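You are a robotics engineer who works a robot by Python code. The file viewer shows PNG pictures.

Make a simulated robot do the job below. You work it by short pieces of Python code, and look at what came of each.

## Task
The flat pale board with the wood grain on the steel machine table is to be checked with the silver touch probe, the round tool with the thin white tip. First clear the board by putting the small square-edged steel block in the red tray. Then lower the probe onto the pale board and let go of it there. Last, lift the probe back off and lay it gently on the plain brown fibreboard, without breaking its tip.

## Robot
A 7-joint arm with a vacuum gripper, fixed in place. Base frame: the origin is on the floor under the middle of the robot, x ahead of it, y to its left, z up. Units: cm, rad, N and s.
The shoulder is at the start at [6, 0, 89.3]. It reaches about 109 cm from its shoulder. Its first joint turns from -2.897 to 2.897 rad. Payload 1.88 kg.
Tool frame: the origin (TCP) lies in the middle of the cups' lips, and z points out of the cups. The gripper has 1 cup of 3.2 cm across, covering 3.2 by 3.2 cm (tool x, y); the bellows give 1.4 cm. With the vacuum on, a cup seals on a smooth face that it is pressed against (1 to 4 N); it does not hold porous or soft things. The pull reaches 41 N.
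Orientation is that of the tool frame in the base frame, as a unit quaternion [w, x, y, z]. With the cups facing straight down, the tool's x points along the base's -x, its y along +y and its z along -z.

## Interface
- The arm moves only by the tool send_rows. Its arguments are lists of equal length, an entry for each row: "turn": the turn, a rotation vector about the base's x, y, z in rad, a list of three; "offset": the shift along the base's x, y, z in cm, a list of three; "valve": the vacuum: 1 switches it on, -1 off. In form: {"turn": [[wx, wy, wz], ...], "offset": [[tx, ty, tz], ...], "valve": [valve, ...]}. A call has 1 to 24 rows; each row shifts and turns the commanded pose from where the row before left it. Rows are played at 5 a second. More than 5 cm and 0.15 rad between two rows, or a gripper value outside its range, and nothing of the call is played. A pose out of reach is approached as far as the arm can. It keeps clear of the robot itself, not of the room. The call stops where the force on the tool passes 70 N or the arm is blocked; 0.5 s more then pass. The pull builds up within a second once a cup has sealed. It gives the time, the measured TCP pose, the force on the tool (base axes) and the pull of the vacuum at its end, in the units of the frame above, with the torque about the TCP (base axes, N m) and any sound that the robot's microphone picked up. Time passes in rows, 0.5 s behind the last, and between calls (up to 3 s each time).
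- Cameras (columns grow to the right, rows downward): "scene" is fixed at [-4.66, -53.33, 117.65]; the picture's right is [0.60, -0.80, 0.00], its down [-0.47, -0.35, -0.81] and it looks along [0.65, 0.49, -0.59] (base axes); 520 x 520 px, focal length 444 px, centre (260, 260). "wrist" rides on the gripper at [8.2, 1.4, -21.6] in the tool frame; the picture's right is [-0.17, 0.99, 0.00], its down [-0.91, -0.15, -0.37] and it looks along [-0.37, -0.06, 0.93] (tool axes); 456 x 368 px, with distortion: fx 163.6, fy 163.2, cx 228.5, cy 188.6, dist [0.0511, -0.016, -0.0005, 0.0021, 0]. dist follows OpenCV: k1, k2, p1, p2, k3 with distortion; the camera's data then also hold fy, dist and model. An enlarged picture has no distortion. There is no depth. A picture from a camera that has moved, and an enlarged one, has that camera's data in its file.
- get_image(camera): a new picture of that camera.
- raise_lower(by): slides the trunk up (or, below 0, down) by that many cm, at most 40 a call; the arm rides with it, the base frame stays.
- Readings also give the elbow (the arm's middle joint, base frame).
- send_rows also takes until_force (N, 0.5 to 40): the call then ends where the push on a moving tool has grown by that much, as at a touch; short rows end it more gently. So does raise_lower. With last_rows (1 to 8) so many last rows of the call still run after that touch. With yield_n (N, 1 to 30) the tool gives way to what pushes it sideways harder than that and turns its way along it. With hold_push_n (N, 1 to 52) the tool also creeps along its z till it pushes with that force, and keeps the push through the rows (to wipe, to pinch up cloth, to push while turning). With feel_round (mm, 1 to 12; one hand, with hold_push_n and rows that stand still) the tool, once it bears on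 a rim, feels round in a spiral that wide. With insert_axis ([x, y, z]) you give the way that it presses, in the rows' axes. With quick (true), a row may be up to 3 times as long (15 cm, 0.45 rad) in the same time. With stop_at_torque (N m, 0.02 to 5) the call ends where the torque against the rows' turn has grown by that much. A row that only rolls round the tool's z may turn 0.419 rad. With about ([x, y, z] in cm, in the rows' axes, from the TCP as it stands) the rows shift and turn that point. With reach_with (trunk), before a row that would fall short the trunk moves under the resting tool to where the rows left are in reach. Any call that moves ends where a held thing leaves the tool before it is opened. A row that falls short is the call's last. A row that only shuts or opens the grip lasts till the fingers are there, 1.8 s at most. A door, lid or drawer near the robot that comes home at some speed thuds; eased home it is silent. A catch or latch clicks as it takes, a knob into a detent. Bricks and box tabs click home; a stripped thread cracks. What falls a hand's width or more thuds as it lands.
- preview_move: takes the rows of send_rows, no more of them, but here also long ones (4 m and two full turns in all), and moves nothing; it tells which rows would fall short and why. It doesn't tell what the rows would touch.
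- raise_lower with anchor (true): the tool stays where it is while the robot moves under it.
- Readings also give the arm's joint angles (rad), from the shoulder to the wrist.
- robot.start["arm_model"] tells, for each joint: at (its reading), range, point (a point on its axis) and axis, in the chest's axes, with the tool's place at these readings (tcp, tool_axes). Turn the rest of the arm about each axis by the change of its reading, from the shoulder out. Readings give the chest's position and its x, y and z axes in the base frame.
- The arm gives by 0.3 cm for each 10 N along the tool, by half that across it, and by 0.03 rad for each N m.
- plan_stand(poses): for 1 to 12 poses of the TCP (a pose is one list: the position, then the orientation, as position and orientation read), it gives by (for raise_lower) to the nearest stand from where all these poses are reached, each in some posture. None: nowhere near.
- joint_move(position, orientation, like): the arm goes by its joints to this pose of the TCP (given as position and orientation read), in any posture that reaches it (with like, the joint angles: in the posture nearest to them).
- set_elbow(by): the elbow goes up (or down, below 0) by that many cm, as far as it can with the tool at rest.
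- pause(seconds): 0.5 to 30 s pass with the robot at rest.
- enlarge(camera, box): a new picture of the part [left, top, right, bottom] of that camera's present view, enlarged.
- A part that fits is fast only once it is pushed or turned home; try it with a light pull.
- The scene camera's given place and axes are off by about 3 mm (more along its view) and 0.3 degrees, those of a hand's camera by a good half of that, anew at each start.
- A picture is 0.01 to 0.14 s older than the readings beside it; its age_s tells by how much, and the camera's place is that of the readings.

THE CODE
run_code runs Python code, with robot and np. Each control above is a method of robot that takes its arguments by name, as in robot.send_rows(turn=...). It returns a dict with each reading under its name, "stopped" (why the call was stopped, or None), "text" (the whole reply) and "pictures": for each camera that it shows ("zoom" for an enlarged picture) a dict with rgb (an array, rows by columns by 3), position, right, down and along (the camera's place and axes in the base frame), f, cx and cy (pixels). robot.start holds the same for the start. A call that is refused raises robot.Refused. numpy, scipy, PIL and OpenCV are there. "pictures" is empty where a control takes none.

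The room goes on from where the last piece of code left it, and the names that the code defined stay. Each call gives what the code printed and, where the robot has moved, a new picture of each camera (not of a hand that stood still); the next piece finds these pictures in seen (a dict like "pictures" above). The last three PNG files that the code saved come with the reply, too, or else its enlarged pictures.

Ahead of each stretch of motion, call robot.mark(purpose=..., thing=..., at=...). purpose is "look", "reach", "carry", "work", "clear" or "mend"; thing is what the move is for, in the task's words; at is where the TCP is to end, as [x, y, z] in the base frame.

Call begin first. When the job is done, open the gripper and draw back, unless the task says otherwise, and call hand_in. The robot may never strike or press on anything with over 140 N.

Request:
begin()

```text
The code runs in /workdir/runs/start0.
time: 0.0
position: [32.77, -38.12, 74.2]
orientation: [0.0, 0.0, 1.0, 0.001]
wrist_force: [0.2, 0.2, -0.2]
moment: [-0.02, -0.02, -0.02]
pull: 0.0
joint angles: [0.958, 0.093, 0.353, 1.785, -0.286, 1.065, -1.244]
elbow: [14.22, -11.08, 125.42]
trunk travel left (down, up): [-33.6, 25.4]
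chest position: [-0.03, -0.01, 89.25]
chest axes: [[1.0, 0.0, -0.0001], [0.0, 1.0, 0.0003], [0.0001, -0.0003, 1.0]]
at 0 s; pictures: scene, wrist
```

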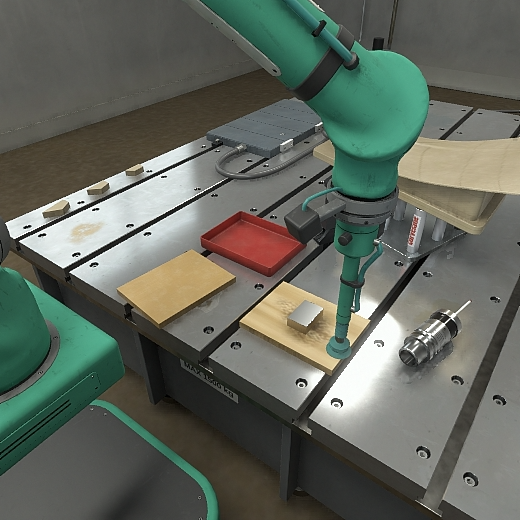

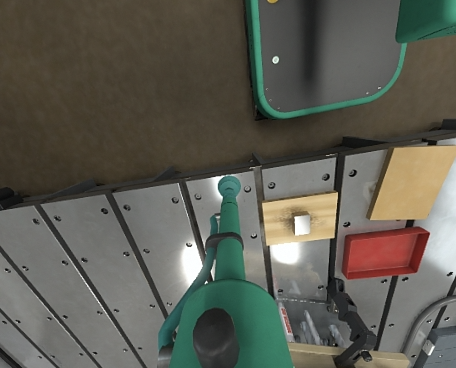

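```python
print(robot.start.keys())
print(robot.start['arm_model'])
for k,p in robot.start['pictures'].items():
    print(k,{a:b for a,b in p.items() if a!='rgb'})
from PIL import Image
z1=robot.enlarge(camera='scene',box=[385,285,485,385])
z2=robot.enlarge(camera='scene',box=[230,265,380,385])
z3=robot.enlarge(camera='scene',box=[105,200,325,335])
for i,z in enumerate([z1,z2,z3]):
    print(z['text'])
    print({a:b for a,b in z['pictures']['zoom'].items() if a!='rgb'})
```

```text
dict_keys(['stopped', 'text', 'time', 'position', 'orientation', 'wrist_force', 'moment', 'pull', 'joint angles', 'elbow', 'trunk travel left (down, up)', 'chest position', 'chest axes', 'pictures', 'arm_model'])
{'at': [0.95819, 0.09303, 0.35238, 1.78582, -0.28658, 1.065, -1.24494], 'range': [[-2.86234, 2.86234], [-1.46608, 2.05949], [-0.45379, 1.65806], [0.03491, 2.56563], [-2.86234, 2.86234], [-2.86234, 2.86234], [-3.00197, 3.00197]], 'point': [[6.0, 0.02, -17.24], [5.99, 0.03, 0.06], [7.05, -1.48, 19.8], [14.01, -11.38, 35.99], [20.96, -21.27, 31.61], [32.78, -38.08, 15.66], [32.78, -38.08, 8.66]], 'axis': [[0.0001, -0.0003, -1.0], [0.8182, 0.575, -0.0001], [0.8182, 0.575, -0.0001], [0.8182, 0.575, -0.0001], [0.4541, -0.6463, -0.6132], [0.8204, 0.2771, -0.5002], [0.0001, -0.0003, -1.0]], 'slides': [False, False, False, False, False, False, False], 'tcp': [32.78, -38.09, -14.94], 'tool_axes': [[-1.0, 0.0, -0.0001], [0.0, 1.0, -0.0003], [0.0001, -0.0003, -1.0]]}
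scene {'position': array([ -4.66, -53.33, 117.65]), 'right': array([ 0.6008, -0.7994,  0.    ]), 'down': array([-0.4695, -0.3528, -0.8094]), 'along': array([ 0.6471,  0.4863, -0.5873]), 'f': 444.0, 'cx': 260.0, 'cy': 260.0, 'age_s': 0.022}
wrist {'position': array([ 24.63, -36.83,  95.83]), 'right': array([1.644e-01, 9.864e-01, 6.000e-04]), 'down': array([ 0.9149, -0.1527,  0.3738]), 'along': array([ 0.3688, -0.0609, -0.9275]), 'f': 163.6, 'cx': 228.5, 'cy': 188.6, 'fy': 163.2, 'dist': array([ 0.0511, -0.016 , -0.0005,  0.0021,  0.    ]), 'model': 'radial', 'age_s': 0.017}
5.20 times; it has an f, cx and cy of its own
{'position': array([ -4.66, -53.33, 117.65]), 'right': array([ 0.6008, -0.7994,  0.    ]), 'down': array([-0.4695, -0.3528, -0.8094]), 'along': array([ 0.6471,  0.4863, -0.5873]), 'f': 2308.7, 'cx': -650.0, 'cy': -130.0, 'age_s': 0.022}
3.47 times; it has an f, cx and cy of its own
{'position': array([ -4.66, -53.33, 117.65]), 'right': array([ 0.6008, -0.7994,  0.    ]), 'down': array([-0.4695, -0.3528, -0.8094]), 'along': array([ 0.6471,  0.4863, -0.5873]), 'f': 1539.1, 'cx': 104.0, 'cy': 34.7, 'age_s': 0.022}
2.36 times; it has an f, cx and cy of its own
{'position': array([ -4.66, -53.33, 117.65]), 'right': array([ 0.6008, -0.7994,  0.    ]), 'down': array([-0.4695, -0.3528, -0.8094]), 'along': array([ 0.6471,  0.4863, -0.5873]), 'f': 1049.4, 'cx': 366.4, 'cy': 242.3, 'age_s': 0.022}
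at 0 s; pictures: 002_zoom.png, 003_zoom.png, 004_zoom.png
```

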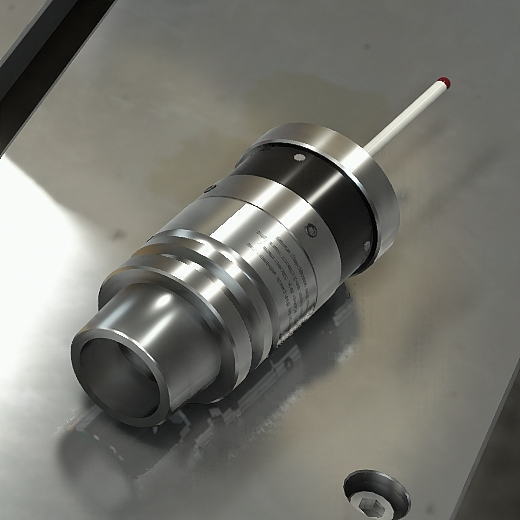

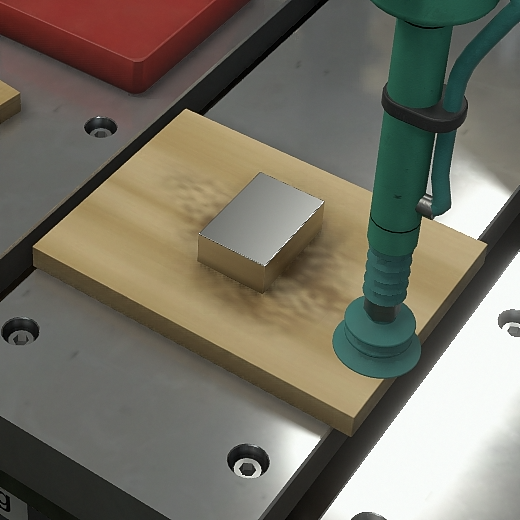

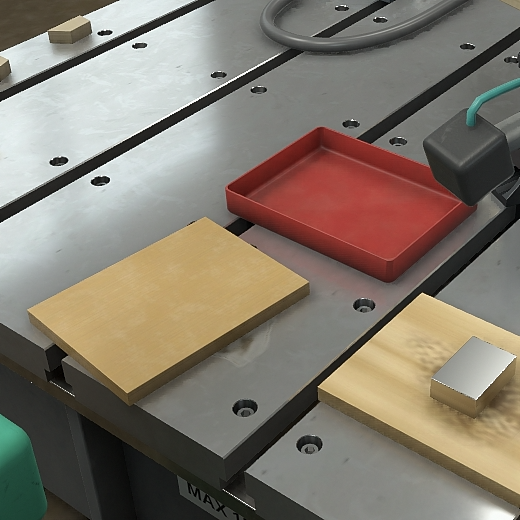

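```python
w1=robot.enlarge(camera='wrist',box=[255,180,345,260])
w2=robot.enlarge(camera='wrist',box=[330,135,456,290])
w3=robot.enlarge(camera='wrist',box=[130,170,300,340])
for i,z in enumerate([w1,w2,w3]):
    print(z['text'], z['pictures']['zoom']['rgb'].shape)
    print({a:b for a,b in z['pictures']['zoom'].items() if a!='rgb'})
```

```text
4.69 times; it has an f, cx and cy of its own (373, 456, 3)
{'position': array([ 24.63, -36.83,  95.83]), 'right': array([1.644e-01, 9.864e-01, 6.000e-04]), 'down': array([ 0.9149, -0.1527,  0.3738]), 'along': array([ 0.3688, -0.0609, -0.9275]), 'f': 767.3, 'cx': -99.7, 'cy': 40.3, 'age_s': 0.017}
2.47 times; it has an f, cx and cy of its own (373, 456, 3)
{'position': array([ 24.63, -36.83,  95.83]), 'right': array([1.644e-01, 9.864e-01, 6.000e-04]), 'down': array([ 0.9149, -0.1527,  0.3738]), 'along': array([ 0.3688, -0.0609, -0.9275]), 'f': 403.4, 'cx': -124.1, 'cy': 129.2, 'age_s': 0.017}
2.24 times; it has an f, cx and cy of its own (373, 456, 3)
{'position': array([ 24.63, -36.83,  95.83]), 'right': array([1.644e-01, 9.864e-01, 6.000e-04]), 'down': array([ 0.9149, -0.1527,  0.3738]), 'along': array([ 0.3688, -0.0609, -0.9275]), 'f': 367.0, 'cx': 257.7, 'cy': 41.7, 'age_s': 0.017}
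at 0 s; pictures: 005_zoom.png, 006_zoom.png, 007_zoom.png
```

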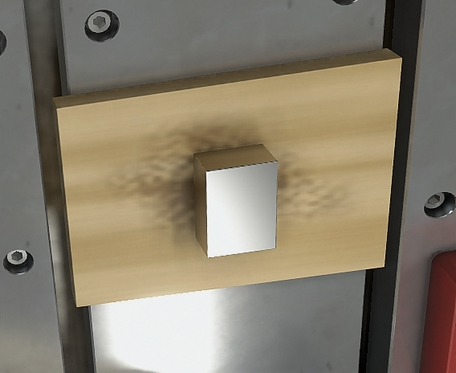

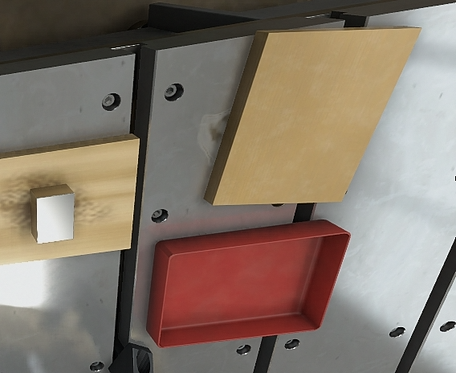

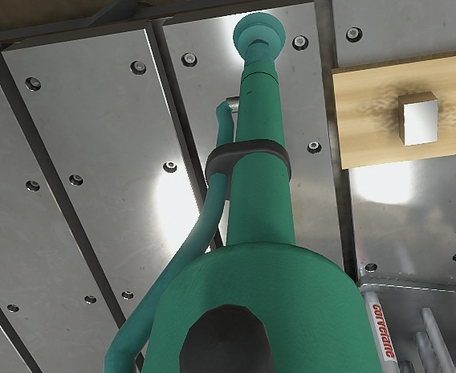

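```python
def ray(p,u,v):
    if 'pictures' in p: p=p['pictures']['zoom']
    if 'dist' in p:
        import cv2
        K=np.array([[p['f'],0,p['cx']],[0,p['fy'],p['cy']],[0,0,1]])
        x,y=cv2.undistortPoints(np.array([[[u,v]]],float),K,np.array(p['dist']))[0,0]
    else:
        x=(u-p['cx'])/p['f']; y=(v-p['cy'])/p['f']
    d=np.array(p['along'])+x*np.array(p['right'])+y*np.array(p['down'])
    return np.array(p['position']),d/np.linalg.norm(d)
def tri(*rs):
    A=np.zeros((3,3));b=np.zeros(3)
    for o,d in rs:
        M=np.eye(3)-np.outer(d,d);A+=M;b+=M@o
    x=np.linalg.solve(A,b)
    return x.round(2),[round(float(np.linalg.norm(np.cross(x-o,d))),2) for o,d in rs]
def atz(r,z):
    o,d=r; return o+d*(z-o[2])/d[2]
def proj(p,X):
    if 'pictures' in p: p=p['pictures']['zoom']
    X=np.atleast_2d(X)-p['position']
    z=X@p['along']
    return np.stack([X@p['right']/z*p['f']+p['cx'],X@p['down']/z*p['f']+p['cy']],-1)
print('block')
for a,b in [((198,234),(278,161)),((261,172),(276,248)),((324,200),(208,257)),((264,264),(206,171))]:
    print(tri(ray(z2,*a),ray(w1,*b)))
print('board')
for a,b in [((33,246),(402,58)),((187,109),(385,266)),((487,244),(77,306)),((353,417),(56,108))]:
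    print(tri(ray(z2,*a),ray(w1,*b)))
print('fibre')
for a,b in [((27,313),(421,27)),((206,217),(344,201)),((309,283),(213,205)),((129,392),(268,32))]:
    print(tri(ray(z3,*a),ray(w2,*b)))
print('tray')
for a,b in [((226,187),(350,233)),((321,126),(320,328)),((390,262),(168,254))]:
    print(tri(ray(z3,*a),ray(w2,*b)))
print('holes')
for a,b in [((245,408),(174,92)),((364,305),(160,216)),((309,444),(111,101))]:
    print(tri(ray(z3,*a),ray(w2,*b)))
```

```text
block
(array([ 54.51, -16.39,  52.  ]), [0.23, 0.23])
(array([ 60.11, -17.25,  53.66]), [0.17, 0.17])
(array([ 59.49, -22.05,  54.38]), [0.12, 0.12])
(array([ 53.57, -21.62,  53.33]), [0.18, 0.18])
board
(array([50.39, -6.49, 48.3 ]), [0.25, 0.25])
(array([65.87, -7.82, 50.39]), [0.23, 0.23])
(array([ 65.17, -30.49,  51.15]), [0.03, 0.03])
(array([ 49.29, -30.3 ,  50.01]), [0.12, 0.12])
fibre
(array([42.01, 26.57, 46.47]), [0.04, 0.04])
(array([65.88, 23.48, 46.84]), [0.1, 0.1])
(array([64.25,  6.23, 45.95]), [0.22, 0.22])
(array([39.17,  7.38, 48.1 ]), [0.25, 0.25])
tray
(array([71.84, 25.83, 46.94]), [0.22, 0.22])
(array([92.98, 27.97, 45.29]), [0.15, 0.15])
(array([68.34, -2.04, 49.99]), [0.45, 0.45])
holes
(array([45.7 , -1.21, 46.02]), [0.23, 0.23])
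(array([64.71, -1.18, 46.14]), [0.32, 0.32])
(array([45.1 , -9.71, 47.08]), [0.26, 0.26])
at 0 s; pictures: none, as the robot has not moved
```

```python
from scipy.spatial.transform import Rotation as R
state=dict(robot.start)
cmd=np.array(robot.start['position'],float)
def show(r):
    print({k:r[k] for k in ['stopped','time','position','orientation','wrist_force','moment','pull'] if k in r})
def ease(n):
    t=np.linspace(0,1,n+1); return 0.5-0.5*np.cos(np.pi*t)
def rows_line(d,rv=(0,0,0),step=4.0,nmin=2):
    d=np.array(d,float); rv=np.array(rv,float)
    n=int(max(nmin,np.ceil(np.linalg.norm(d)/step*np.pi/2),np.ceil(np.linalg.norm(rv)/0.13*np.pi/2)))
    s=np.diff(ease(n))
    return (s[:,None]*rv).tolist(),(s[:,None]*d).tolist()
tgt=np.array([55.5,-20.0,65.0])
t,o=rows_line(tgt-cmd)
print(robot.preview_move(turn=t,offset=o,valve=[-1]*len(t))['text'])
print(robot.plan_stand(poses=[[56,-20,51,0,0,1,0],[75,10,48,0,0,1,0],[64,-44,52,0,0,1,0],[50,13,54,0,0,1,0]])['text'])
```

```text
every row is in reach
by: 0.0
at 0 s; pictures: scene, wrist
```

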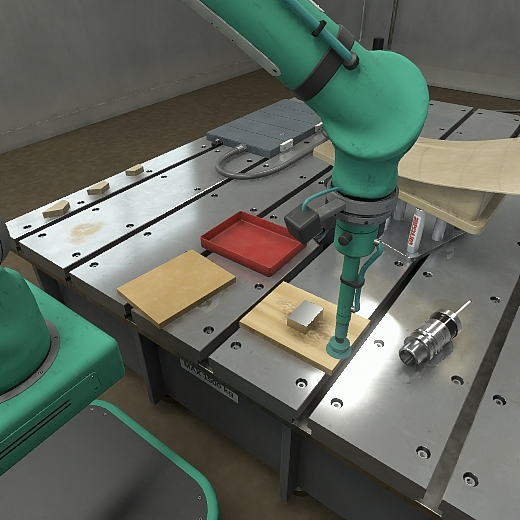

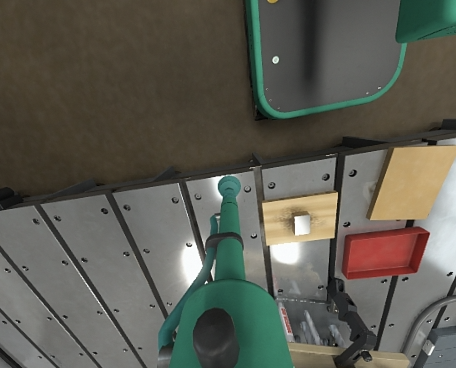

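```python
def go(tgt,valve,rv=(0,0,0),step=4.0,**kw):
    global cmd,state
    t,o=rows_line(np.array(tgt,float)-cmd,rv,step)
    r=robot.send_rows(turn=t,offset=o,valve=[valve]*len(t),**kw)
    cmd=np.array(tgt,float) if not r['stopped'] else np.array(r['position'],float)
    state=r; show(r); return r
robot.mark(purpose='reach',thing='small square-edged steel block',at=[57,-19.5,53])
r=go([57.3,-19.5,65],-1)
w4=robot.enlarge(camera='wrist',box=[160,110,300,224])
w5=robot.enlarge(camera='wrist',box=[60,130,190,250])
w6=robot.enlarge(camera='wrist',box=[270,70,456,290])
```

```text
{'stopped': None, 'time': 3.5, 'position': [57.39, -19.51, 65.2], 'orientation': [-0.001, 0.0, 1.0, 0.001], 'wrist_force': [-0.7, -1.0, 0.6], 'moment': [-0.03, 0.0, -0.02], 'pull': 0.0}
at 3 s; pictures: scene, wrist, 012_zoom.png, 013_zoom.png, 014_zoom.png
```

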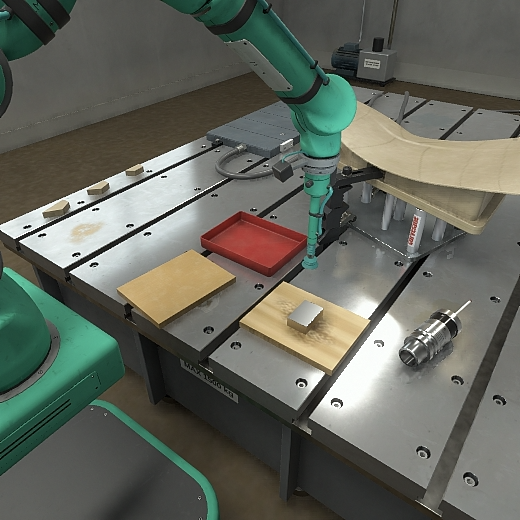

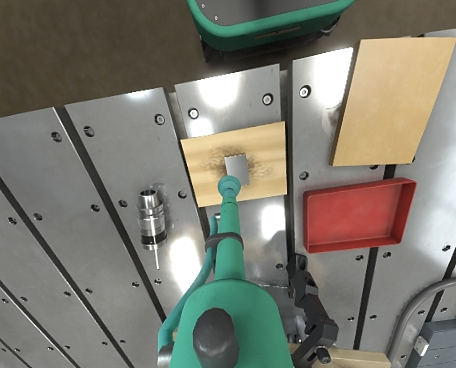

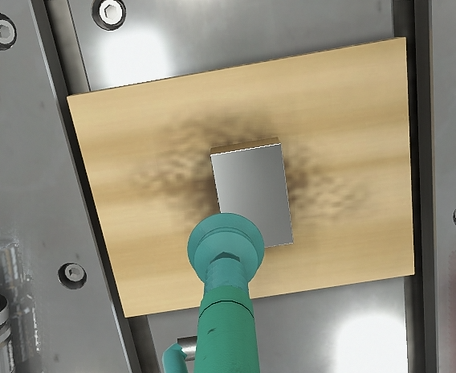

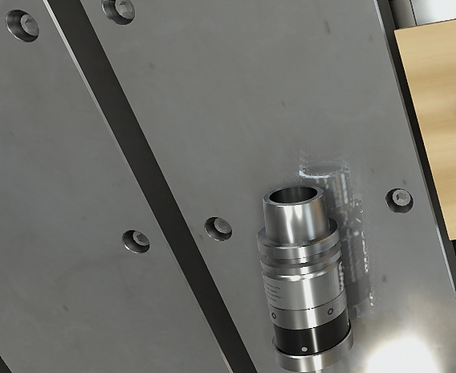

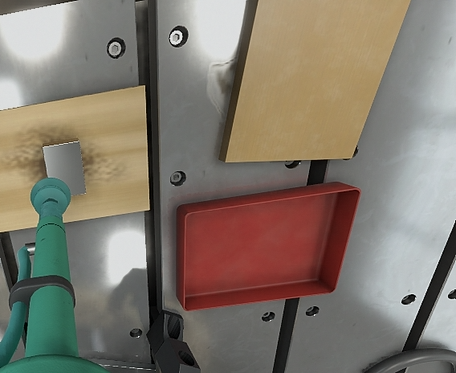

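```python
W2=seen['wrist']
print('block')
for a,b,c in [((198,234),(278,161),(281,144)),((261,172),(276,248),(293,243)),((264,264),(206,171),(211,154))]:
    print(tri(ray(z2,*a),ray(w1,*b),ray(w4,*c)), tri(ray(w1,*b),ray(w4,*c)), tri(ray(z2,*a),ray(w4,*c)))
print('board')
for a,b,c in [((33,246),(402,58),(406,38)),((187,109),(385,266),(414,274)),((487,244),(77,306),(126,317)),((353,417),(56,108),(67,97))]:
    print(tri(ray(z2,*a),ray(w1,*b),ray(w4,*c)), tri(ray(w1,*b),ray(w4,*c)), tri(ray(z2,*a),ray(w4,*c)))
print('fibre')
for a,b,c in [((206,217),(344,201),(351,158)),((309,283),(213,205),(226,162))]:
    print(tri(ray(z3,*a),ray(w2,*b),ray(w6,*c)))
print('tray')
for a,b,c in [((226,187),(350,233),(361,187)),((321,126),(320,328),(334,291)),((390,262),(168,254),(185,211))]:
    print(tri(ray(z3,*a),ray(w2,*b),ray(w6,*c)))
print('holes')
for a,b,c in [((245,408),(174,92),(178,36)),((364,305),(160,216),(178,178)),((309,444),(111,101),(116,48))]:
    print(tri(ray(z3,*a),ray(w2,*b),ray(w6,*c)))
w7=robot.enlarge(camera='wrist',box=[105,182,205,274])
```

```text
block
(array([ 56.11, -15.45,  50.06]), [0.34, 0.26, 0.18]) (array([ 56.33, -15.49,  49.5 ]), [0.04, 0.04]) (array([ 56.06, -15.4 ,  50.34]), [0.22, 0.22])
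(array([ 63.27, -15.57,  50.32]), [0.3, 0.28, 0.14]) (array([ 63.65, -15.56,  49.62]), [0.04, 0.04]) (array([ 63.14, -15.54,  50.69]), [0.16, 0.16])
(array([ 55.98, -20.35,  50.33]), [0.33, 0.37, 0.09]) (array([ 56.24, -20.4 ,  49.54]), [0.03, 0.03]) (array([ 55.94, -20.23,  50.68]), [0.11, 0.11])
board
(array([51.  , -5.99, 47.43]), [0.32, 0.23, 0.15]) (array([51.11, -5.95, 46.94]), [0.02, 0.02]) (array([50.99, -5.99, 47.67]), [0.22, 0.22])
(array([68.43, -6.21, 47.84]), [0.32, 0.23, 0.19]) (array([68.87, -6.07, 47.15]), [0.08, 0.08]) (array([68.24, -6.29, 48.25]), [0.22, 0.22])
(array([ 68.38, -29.69,  47.92]), [0.3, 0.38, 0.1]) (array([ 68.92, -29.9 ,  46.99]), [0.01, 0.01]) (array([ 68.28, -29.52,  48.26]), [0.02, 0.02])
(array([ 50.87, -29.74,  47.69]), [0.31, 0.37, 0.11]) (array([ 51.02, -29.94,  46.92]), [0.02, 0.02]) (array([ 50.91, -29.56,  47.93]), [0.08, 0.08])
fibre
(array([65.77, 23.2 , 46.87]), [0.26, 0.09, 0.33])
(array([63.24,  5.15, 47.1 ]), [0.32, 0.15, 0.17])
tray
(array([69.61, 23.19, 49.  ]), [0.4, 0.22, 0.22])
(array([89.32, 24.58, 47.88]), [0.4, 0.06, 0.35])
(array([68.68, -1.83, 49.68]), [0.48, 0.42, 0.07])
holes
(array([45.92, -1.06, 45.67]), [0.31, 0.17, 0.18])
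(array([64.87, -1.18, 46.01]), [0.41, 0.24, 0.2])
(array([45.92, -8.98, 45.72]), [0.35, 0.29, 0.17])
at 3 s; pictures: 016_zoom.png
```

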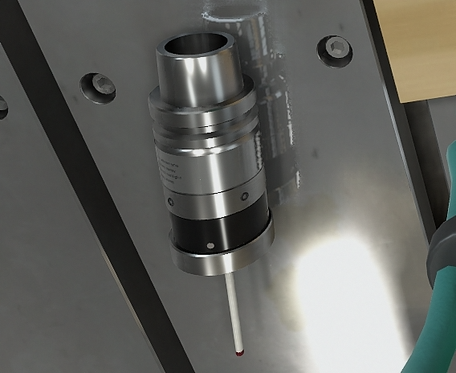

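```python
print('tray')
for b,c in [((350,233),(361,187)),((320,328),(334,291)),((168,254),(185,211)),((160,347),(186,309))]:
    print(tri(ray(w2,*b),ray(w6,*c)))
for b,c in [((344,201),(351,158)),((213,205),(226,162)),((174,92),(178,36)),((160,216),(178,178)),((111,101),(116,48))]:
    print(tri(ray(w2,*b),ray(w6,*c)))
robot.mark(purpose='reach',thing='small square-edged steel block',at=[59.9,-18,49.3])
r=go([59.9,-18,51.6],-1)
def touch(dz,valve,f,step=0.3):
    global cmd,state
    n=int(np.ceil(abs(dz)/step))
    r=robot.send_rows(turn=[[0,0,0]]*n,offset=[[0,0,dz/n]]*n,valve=[valve]*n,until_force=f)
    cmd=np.array(r['position'],float); state=r; print(r['text']); return r
r=touch(-3.6,1,2.5)
```

```text
tray
(array([69.29, 22.51, 49.31]), [0.02, 0.02])
(array([88.51, 23.64, 48.42]), [0.13, 0.13])
(array([69.25, -1.6 , 48.8 ]), [0.12, 0.12])
(array([87.56, -1.33, 49.16]), [0.04, 0.04])
(array([65.73, 23.03, 46.85]), [0.2, 0.2])
(array([63.3 ,  5.05, 46.98]), [0.01, 0.01])
(array([45.96, -1.05, 45.33]), [0.04, 0.04])
(array([65.15, -1.13, 45.5 ]), [0.02, 0.02])
(array([45.98, -8.92, 45.07]), [0.03, 0.03])
{'stopped': None, 'time': 5.0, 'position': [59.83, -18.06, 51.67], 'orientation': [-0.001, 0.0, 1.0, 0.001], 'wrist_force': [0.8, -1.2, -0.4], 'moment': [-0.01, -0.01, 0.03], 'pull': 0.1}
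time: 7.2
position: [59.82, -18.13, 49.55]
orientation: [-0.002, 0.001, 1.0, 0.001]
wrist_force: [0.1, 0.3, -0.9]
moment: [0.02, 0.04, 0.01]
pull: 41.0
joint angles: [0.325, 0.653, 0.508, 1.375, -0.183, 0.707, -0.506]
elbow: [36.24, -10.02, 109.36]
joints allow a turn about the tool's z of: [3.491, -2.443]
trunk travel left (down, up): [-33.6, 25.4]
chest position: [-0.15, 0.02, 89.15]
chest axes: [[1.0, 0.0, 0.0001], [0.0, 1.0, -0.0002], [-0.0001, 0.0002, 1.0]]
stopped in row 8: the force on the tool changed by as much as was asked; the commanded pose now lies on the row's line, as far along as the tool got
at 7 s; pictures: scene, wrist
```

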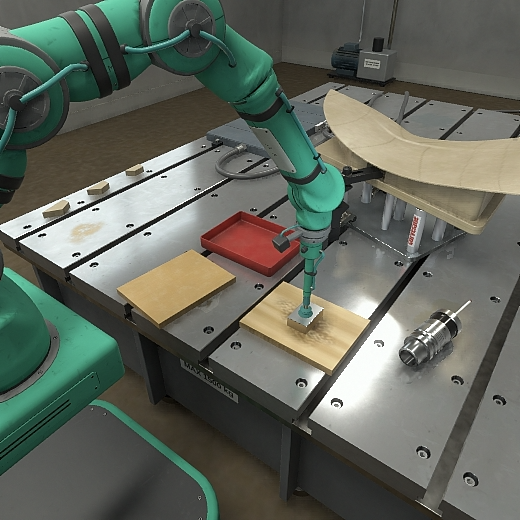

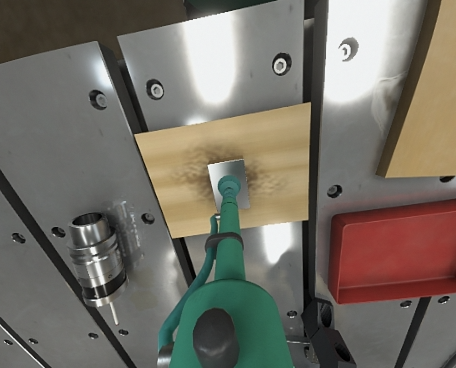

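```python
W3=seen['wrist']
w8=robot.enlarge(camera='wrist',box=[35,205,180,330])
def path_rows(pts,step=3.5,rv=(0,0,0),rad=3.0,turn_span=(0,1)):
    """rows along a polyline with rounded corners and eased speed"""
    pts=[np.array(p,float) for p in pts]
    P=[pts[0]]
    for i in range(1,len(pts)-1):
        a,b,c=pts[i-1],pts[i],pts[i+1]
        la,lc=np.linalg.norm(b-a),np.linalg.norm(c-b)
        ra=min(rad,la*(0.7 if i==1 else 0.5)); rc=min(rad,lc*(0.7 if i==len(pts)-2 else 0.5))
        p0=b+(a-b)/la*ra; p2=b+(c-b)/lc*rc
        for s in np.linspace(0,1,15): P.append((1-s)**2*p0+2*s*(1-s)*b+s*s*p2)
    P.append(pts[-1]); P=np.array(P)
    L=np.r_[0,np.cumsum(np.linalg.norm(np.diff(P,axis=0),axis=1))]
    rv=np.array(rv,float)
    n=int(max(3,np.ceil(L[-1]/step*np.pi/2),np.ceil(np.linalg.norm(rv)/0.13*np.pi/2/(turn_span[1]-turn_span[0]))))
    s=ease(n)*L[-1]
    Q=np.stack([np.interp(s,L,P[:,k]) for k in range(3)],1)
    u=np.clip((np.linspace(0,1,n+1)-turn_span[0])/(turn_span[1]-turn_span[0]),0,1)
    e=0.5-0.5*np.cos(np.pi*u)
    return (np.diff(e)[:,None]*rv).tolist(),np.diff(Q,axis=0).tolist()
def gopath(pts,valve,preview=False,**kw):
    global cmd,state
    t,o=path_rows([cmd]+list(pts),**kw)
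    assert len(t)<=24,len(t)
    pv=robot.preview_move(turn=t,offset=o,valve=[valve]*len(t))['text']
    print(len(t),pv)
    if preview or 'every row is in reach' not in pv: return
    r=robot.send_rows(turn=t,offset=o,valve=[valve]*len(t))
    cmd=np.array(pts[-1],float) if not r['stopped'] else np.array(r['position'],float)
    state=r; show(r); return r
cmd=np.array([59.9,-18,49.55])
robot.mark(purpose='carry',thing='small square-edged steel block',at=[77.5,10.3,48.1])
r=gopath([[59.9,-18,56.5],[77.5,10.3,56.5],[77.5,10.3,50.0]],1,rad=5,step=3.5)
```

```text
20 every row is in reach
{'stopped': None, 'time': 11.6, 'position': [77.47, 10.18, 50.13], 'orientation': [-0.001, 0.001, 1.0, 0.001], 'wrist_force': [0.1, 0.0, -7.0], 'moment': [-0.01, 0.06, 0.03], 'pull': 40.7}
at 12 s; pictures: scene, wrist, 020_zoom.png
```

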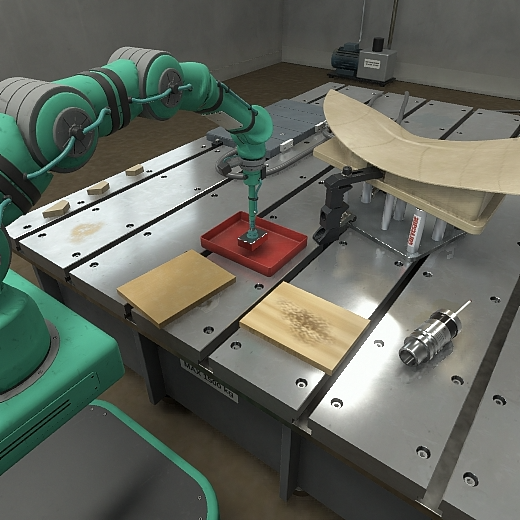

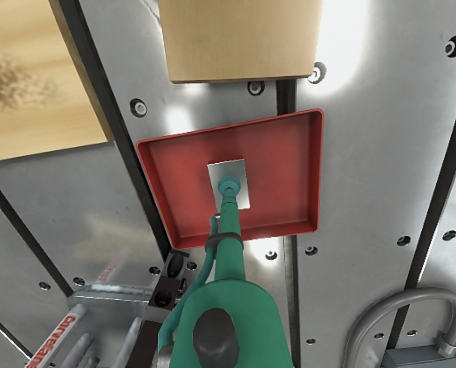

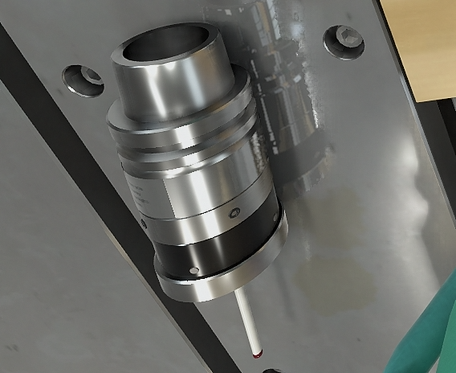

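```python
W4=seen['wrist']
r=touch(-3.3,1,5.5,step=0.25)
```

```text
time: 14.5
position: [77.51, 10.3, 48.06]
orientation: [-0.002, 0.001, 1.0, 0.001]
wrist_force: [-0.4, -0.8, -6.9]
moment: [-0.01, 0.01, -0.01]
pull: 40.5
joint angles: [-0.143, 1.162, 0.227, 0.777, -0.311, 1.147, -0.169]
elbow: [43.95, 5.11, 96.9]
joints allow a turn about the tool's z of: [3.142, -2.793]
trunk travel left (down, up): [-33.6, 25.4]
chest position: [-0.14, 0.04, 89.15]
chest axes: [[1.0, 0.0, 0.0001], [0.0, 1.0, -0.0004], [-0.0001, 0.0004, 1.0]]
stopped in row 12: the force on the tool changed by as much as was asked; the commanded pose now lies on the row's line, as far along as the tool got
at 14 s; pictures: scene, wrist
```

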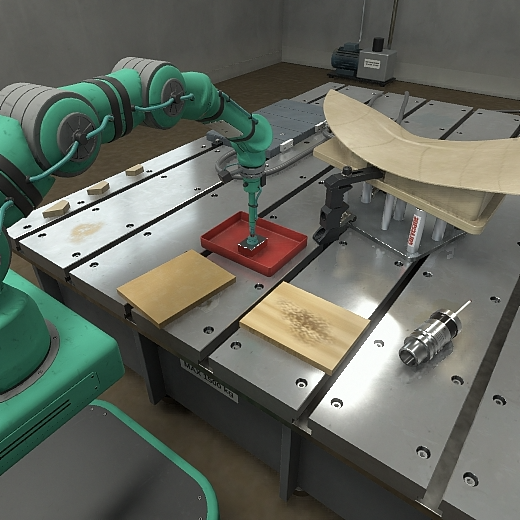

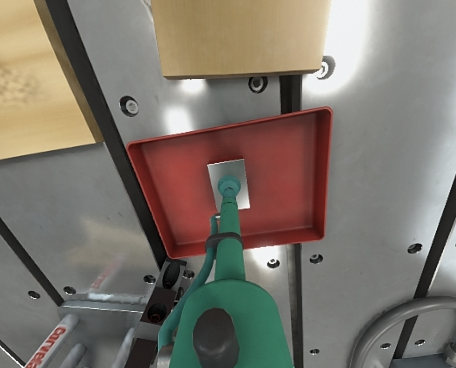

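```python
r=robot.send_rows(turn=[[0,0,0]]*3,offset=[[0,0,-0.22],[0,0,0],[0,0,0]],valve=[1]*3); show(r); cmd=cmd+[0,0,-0.22]
for n,a,b,c in [('tip',(444,83),(239,353),(257,355)),('dot',(300,157),(210,246),(195,271)),('s1',(210,189),(245,197),(234,213)),('s2',(311,230),(171,202),(144,225)),('end',(120,377),(196,44),(166,43)),('hole',(378,495),(98,87),(83,80))]:
    print(n,tri(ray(w7,*b),ray(w8,*c)),tri(ray(z1,*a),ray(w7,*b),ray(w8,*c)))
for n,z in [('a',w7),('b',w8),('c',z1)]:
    im=Image.fromarray(z['pictures']['zoom']['rgb']); im.resize((im.width*2,im.height*2),Image.LANCZOS).save(f'p_{n}.png')
```

```text
{'stopped': None, 'time': 15.1, 'position': [77.52, 10.31, 48.04], 'orientation': [-0.001, 0.001, 1.0, 0.001], 'wrist_force': [-0.2, 0.0, -0.5], 'moment': [0.03, 0.01, 0.03], 'pull': 40.4}
tip (array([ 86.77, -46.39,  49.02]), [0.09, 0.09]) (array([ 86.02, -45.71,  49.78]), [0.25, 0.18, 0.24])
dot (array([ 74.9 , -43.31,  51.59]), [0.09, 0.09]) (array([ 74.33, -42.62,  52.37]), [0.22, 0.19, 0.24])
s1 (array([ 72.33, -40.61,  50.36]), [0.03, 0.03]) (array([ 71.87, -40.06,  51.06]), [0.16, 0.12, 0.19])
s2 (array([ 71.37, -44.8 ,  51.29]), [0.09, 0.09]) (array([ 71.03, -44.27,  51.87]), [0.18, 0.17, 0.18])
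end (array([ 62.08, -41.14,  48.43]), [0.06, 0.06]) (array([ 61.86, -40.61,  49.13]), [0.11, 0.14, 0.15])
hole (array([ 65.12, -50.81,  45.32]), [0.09, 0.09]) (array([ 64.93, -50.19,  46.03]), [0.25, 0.18, 0.2])
at 15 s; pictures: scene, wrist, p_a.png, p_b.png, p_c.png
```

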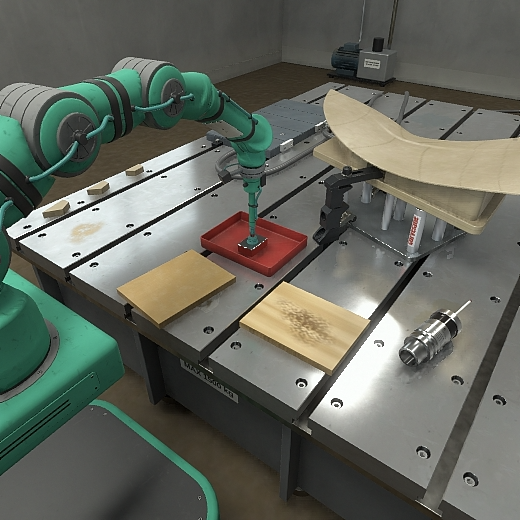

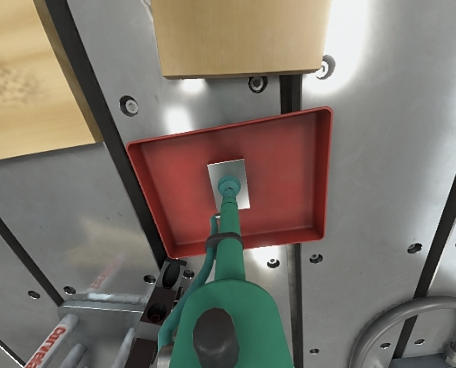

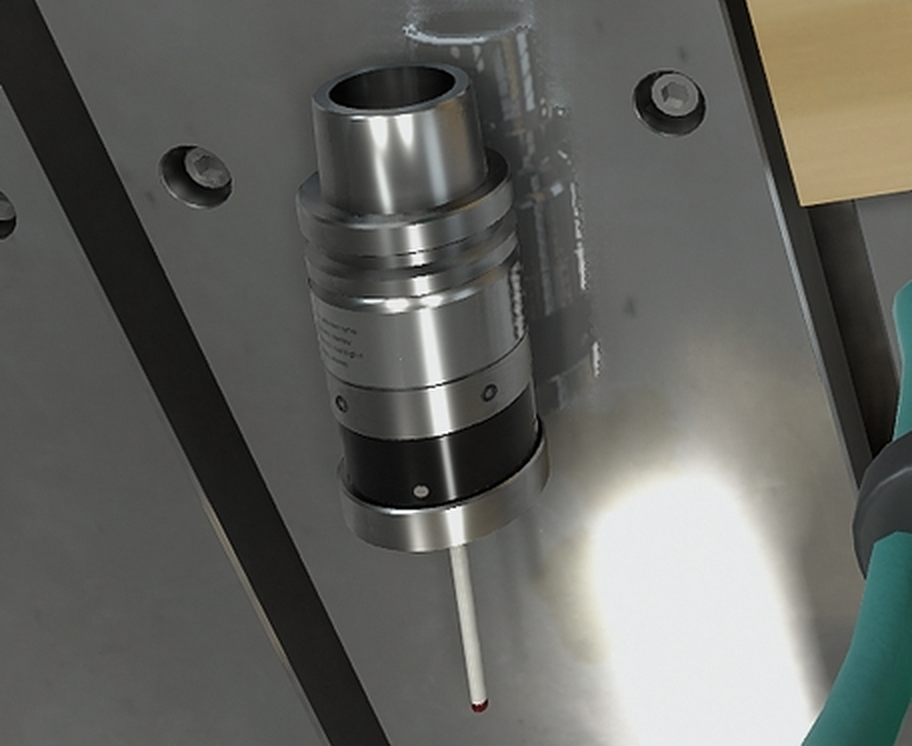

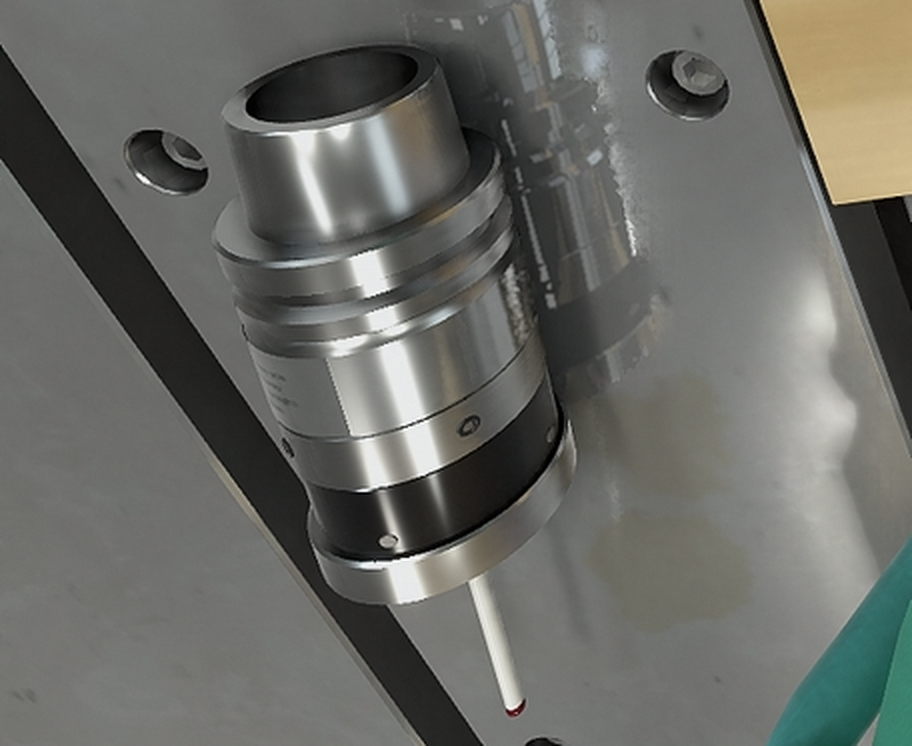

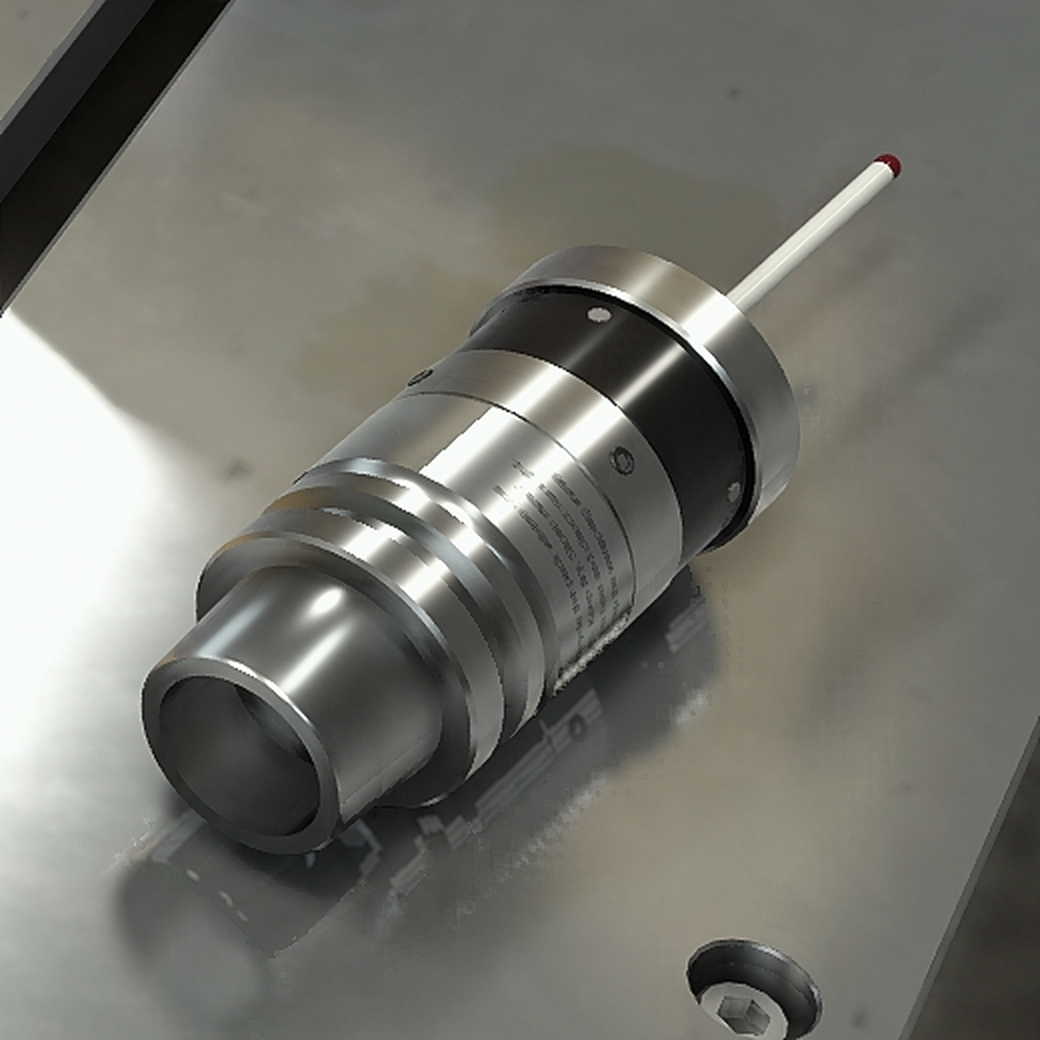

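```python
from scipy.optimize import least_squares
def P_(p): return p['pictures']['zoom'] if 'pictures' in p else p
obs={
'b1':[(z2,198,234),(w1,278,161),(w4,281,144)],'b2':[(z2,261,172),(w1,276,248),(w4,293,243)],'b3':[(z2,264,264),(w1,206,171),(w4,211,154)],
'p1':[(z2,33,246),(w1,402,58),(w4,406,38)],'p2':[(z2,187,109),(w1,385,266),(w4,414,274)],'p3':[(z2,487,244),(w1,77,306),(w4,126,317),(w7,400,103),(w8,416,102)],'p4':[(z2,353,417),(w1,56,108),(w4,67,97)],
'f2':[(z3,309,283),(w2,213,205),(w6,226,162)],'f1':[(z3,206,217),(w2,344,201),(w6,351,158)],
'h1':[(z3,245,408),(w2,174,92),(w6,178,36)],'h2':[(z3,364,305),(w2,160,216),(w6,178,178)],'h3':[(z3,309,444),(w2,111,101),(w6,116,48)],
'h4':[(z1,378,495),(w7,98,88),(w8,83,81)],
'tip':[(z1,444,83.5),(w7,239.5,352),(w8,257,353.5)],'dot':[(z1,299.5,157),(w7,210,246),(w8,194,270.5)],'s1':[(z1,210,189),(w7,245,196.5),(w8,234.5,213)],'s2':[(z1,311,230),(w7,171,202),(w8,144,224)],'end':[(z1,120,377),(w7,196,44.5),(w8,166,44)]}
names=list(obs)
def isscene(p): return abs(P_(p)['position'][2]-117.65)<0.01
def corr(p,c):
    p=dict(P_(p)); k=c[:6] if isscene(p) else c[6:12]
    M=np.stack([p['right'],p['down'],p['along']],1)
    p['position']=p['position']+M@k[:3]
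    M=M@R.from_rotvec(k[3:]).as_matrix()
    p['right'],p['down'],p['along']=M.T
    return p
def res(x):
    c=x[:12]; X=x[12:].reshape(-1,3); out=[c[:3]/[.3,.3,.5],c[3:6]/0.0052,c[6:9]/.18,c[9:12]/0.003]
    for n,Xi in zip(names,X):
        for p,u,v in obs[n]:
            out.append((proj(corr(p,c),Xi)[0]-[u,v])/1.0)
    d=dict(zip(names,X))
    out.append([(d[k][2]-49.6)/0.1 for k in['b1','b2','b3']])
    out.append([(d[k][2]-d['p1'][2])/0.03 for k in['p2','p3','p4']])
    out.append([(d[k][2]-d['h1'][2])/0.06 for k in['h2','h3','h4']])
    return np.concatenate(out)
X0=np.concatenate([tri(*[ray(*o) for o in obs[n]])[0] for n in names])
s=least_squares(res,np.r_[np.zeros(12),X0],loss='soft_l1')
C=s.x[:12]; print(C.round(4),s.cost)
PT=dict(zip(names,s.x[12:].reshape(-1,3)))
for n in names: print(n,PT[n].round(2))
ax=PT['tip']-PT['end']; print(np.linalg.norm(ax)); ax/=np.linalg.norm(ax); print(ax,np.degrees(np.arctan2(ax[1],ax[0])))
for n in ['dot','s1','s2']:
    d=PT[n]-PT['end']; print(n,d@ax,np.linalg.norm(np.cross(d,ax)))
for uv in [(27,313),(206,217),(309,283),(129,392)]: print('fib',atz(ray(corr(z3,C),*uv),47.0).round(2))
from PIL import ImageDraw
def overlay(z,e,ax,rings,name,k=2):
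    p=corr(z,C); im=Image.fromarray(p['rgb']); im=im.resize((im.width*k,im.height*k),Image.LANCZOS); D=ImageDraw.Draw(im)
    a=np.cross([0,0,1],ax); a/=np.linalg.norm(a); b=np.cross(ax,a)
    for s_,r_ in rings:
        for th in np.linspace(0,2*np.pi,72,endpoint=False):
            n=np.cos(th)*b+np.sin(th)*a; X=e+s_*ax+r_*n
            if n@(p['position']-X)>0:
                u,v=proj(p,X)[0]*k; q=3 if th==0 else 1; D.ellipse([u-q,v-q,u+q,v+q],fill=(255,0,0) if th==0 else (0,255,0))
                if th==0: D.text((u+5,v),str(s_),fill=(255,255,0))
    im.save(name)
rings=[(0,2.3),(3.4,3.3),(6.2,3.3),(9.2,3.15),(10.9,3.15),(13.6,3.4),(15,3.4)]
for n,z in [('a',w7),('b',w8),('c',z1)]: overlay(z,PT['end'],ax,rings,f'p_{n}.png')
```

```text
[ 1.059e-01  3.464e-01 -3.665e-01  3.000e-04  3.800e-03  5.700e-03
  9.600e-02  9.900e-03  4.840e-02 -3.300e-03 -7.000e-04  5.000e-04] 15.90625577938155
b1 [ 56.47 -15.46  49.57]
b2 [ 63.85 -15.53  49.62]
b3 [ 56.42 -20.37  49.64]
p1 [51.26 -6.   47.12]
p2 [69.12 -6.05 47.12]
p3 [ 69.06 -29.9   47.12]
p4 [ 51.16 -29.87  47.11]
f2 [63.53  5.12 46.87]
f1 [65.8  22.66 47.12]
h1 [46.17 -1.01 45.31]
h2 [65.48 -0.95 45.32]
h3 [46.17 -8.95 45.31]
h4 [ 65.41 -50.9   45.3 ]
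tip [ 86.9  -46.42  48.98]
dot [ 74.95 -43.22  51.7 ]
s1 [ 72.51 -40.64  50.3 ]
s2 [ 71.58 -44.91  51.18]
end [ 62.27 -41.16  48.39]
25.194587477186168
[ 0.97764769 -0.20892417  0.02357293] -12.062715521571835
dot 12.908079710714093 3.0662514069719946
s1 9.946864455970541 3.1325442795943643
s2 9.954997059001931 3.0812120539553987
fib [41.81 25.55 47.  ]
fib [65.92 22.76 47.  ]
fib [63.33  4.94 47.  ]
fib [39.98  8.16 47.  ]
at 15 s; pictures: p_a.png, p_b.png, p_c.png
```

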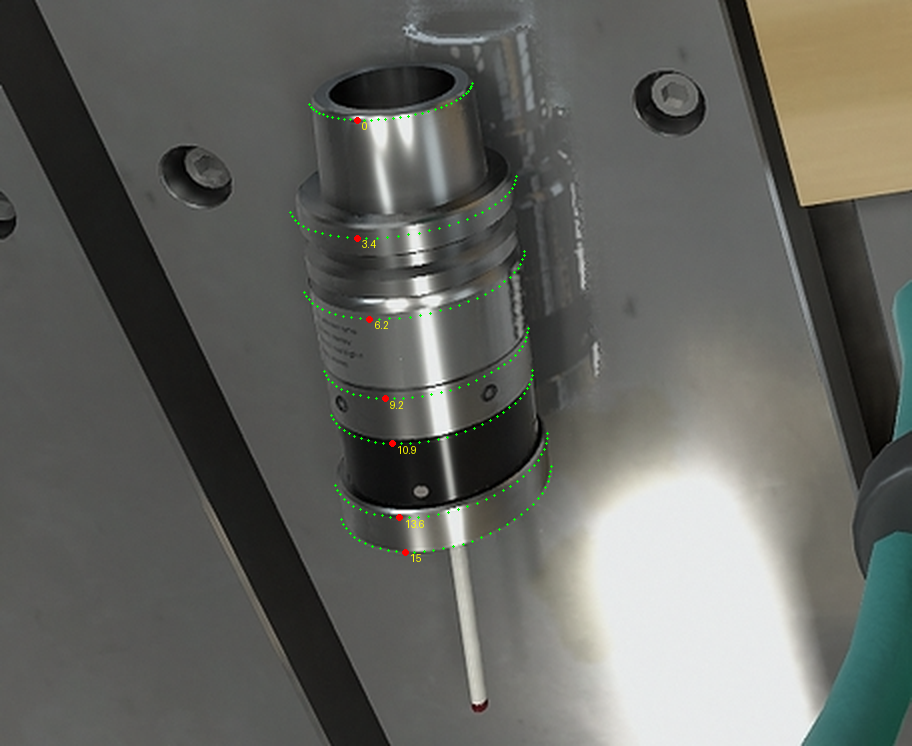

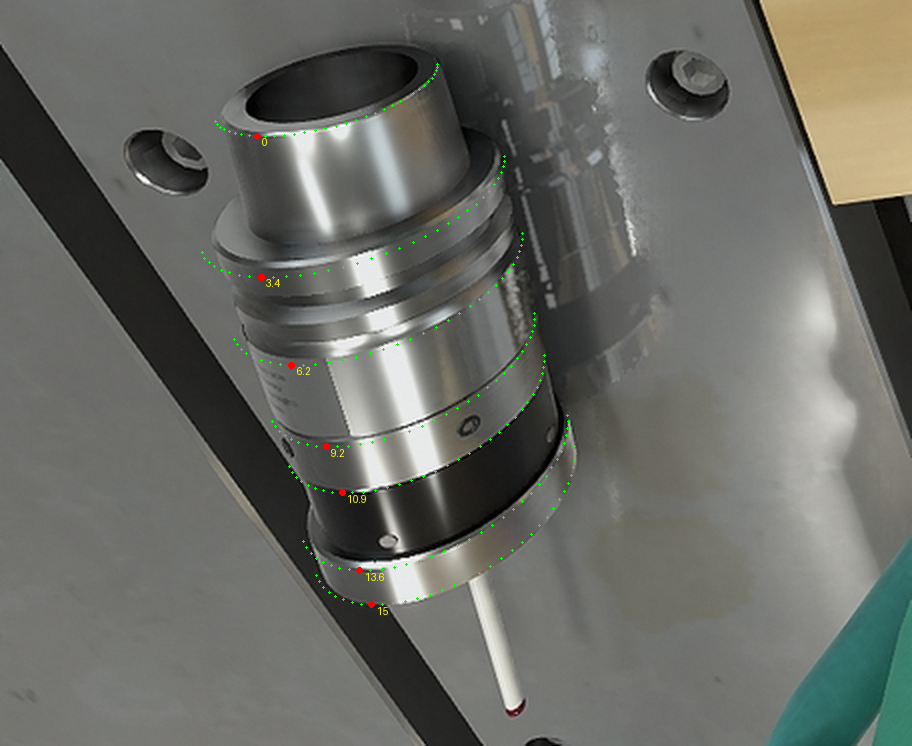

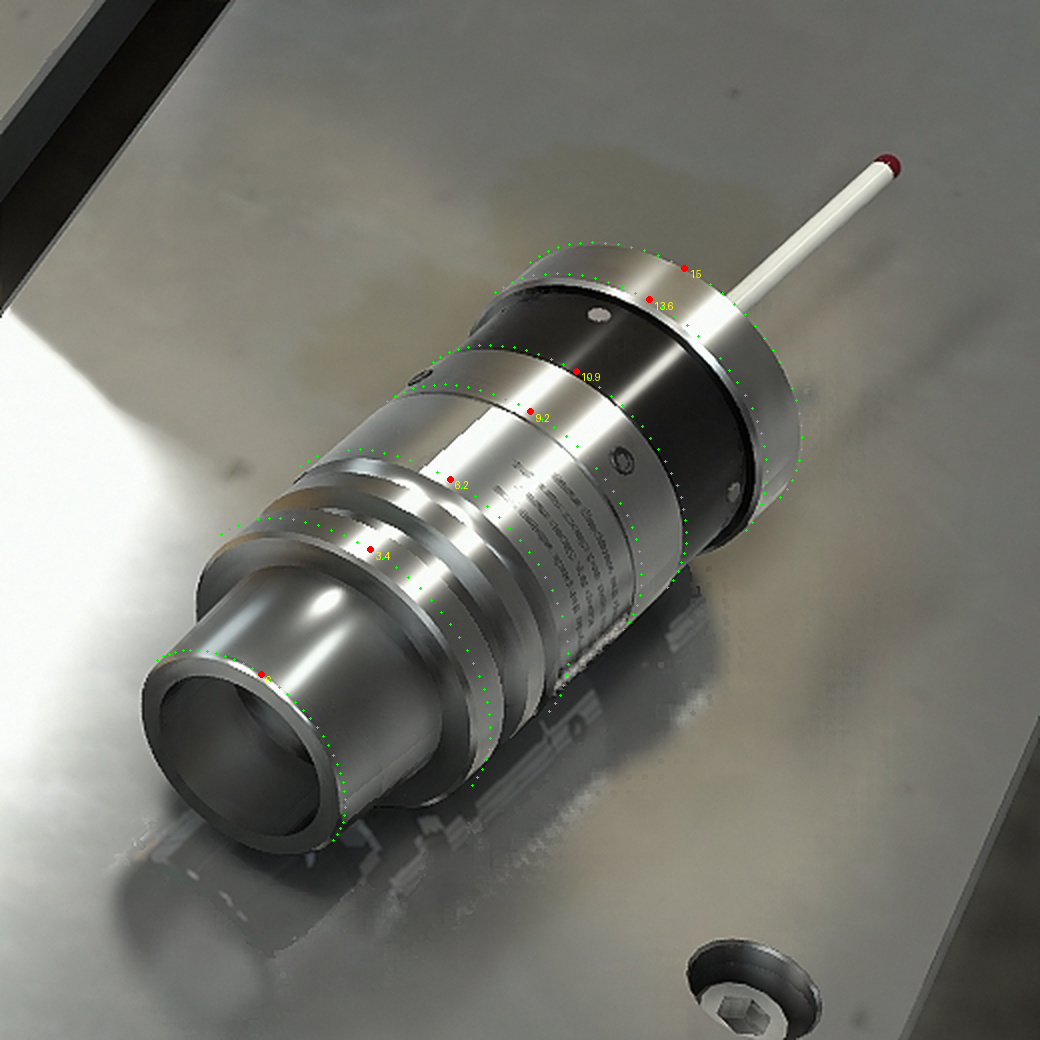

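```python
print('clamp',atz(ray(W4,172,252),48).round(1))
robot.mark(purpose='clear',thing='small square-edged steel block',at=[77.5,10.3,48.6])
r=robot.send_rows(turn=[[0,0,0]]*4,offset=[[0,0,0],[0,0,0],[0,0,0.2],[0,0,0.6]],valve=[-1]*4); show(r); cmd=cmd+[0,0,0.8]
if r['pull']<1:
    robot.mark(purpose='reach',thing='silver touch probe',at=[70.5,-42.9,51.5])
    r=gopath([[77.5,10.3,60],[70.5,-42.9,61],[70.5,-42.9,56.5]],-1,rad=6,step=4.8)
    w9=robot.enlarge(camera='wrist',box=[170,115,290,235])
    z4=robot.enlarge(camera='scene',box=[385,275,485,375])
    z5=robot.enlarge(camera='scene',box=[195,190,315,290])
```

```text
clamp [89.3 -2.2 48. ]
{'stopped': None, 'time': 16.8, 'position': [77.45, 10.37, 48.26], 'orientation': [-0.001, 0.001, 1.0, 0.001], 'wrist_force': [0.2, 0.3, 0.7], 'moment': [-0.01, -0.03, 0.04], 'pull': 0.0}
22 every row is in reach
{'stopped': None, 'time': 22.1, 'position': [70.46, -42.87, 56.45], 'orientation': [-0.001, 0.001, 1.0, 0.001], 'wrist_force': [-0.3, -0.6, 0.5], 'moment': [0.0, -0.03, -0.03], 'pull': 0.0}
at 22 s; pictures: scene, wrist, 031_zoom.png, 032_zoom.png, 033_zoom.png
```

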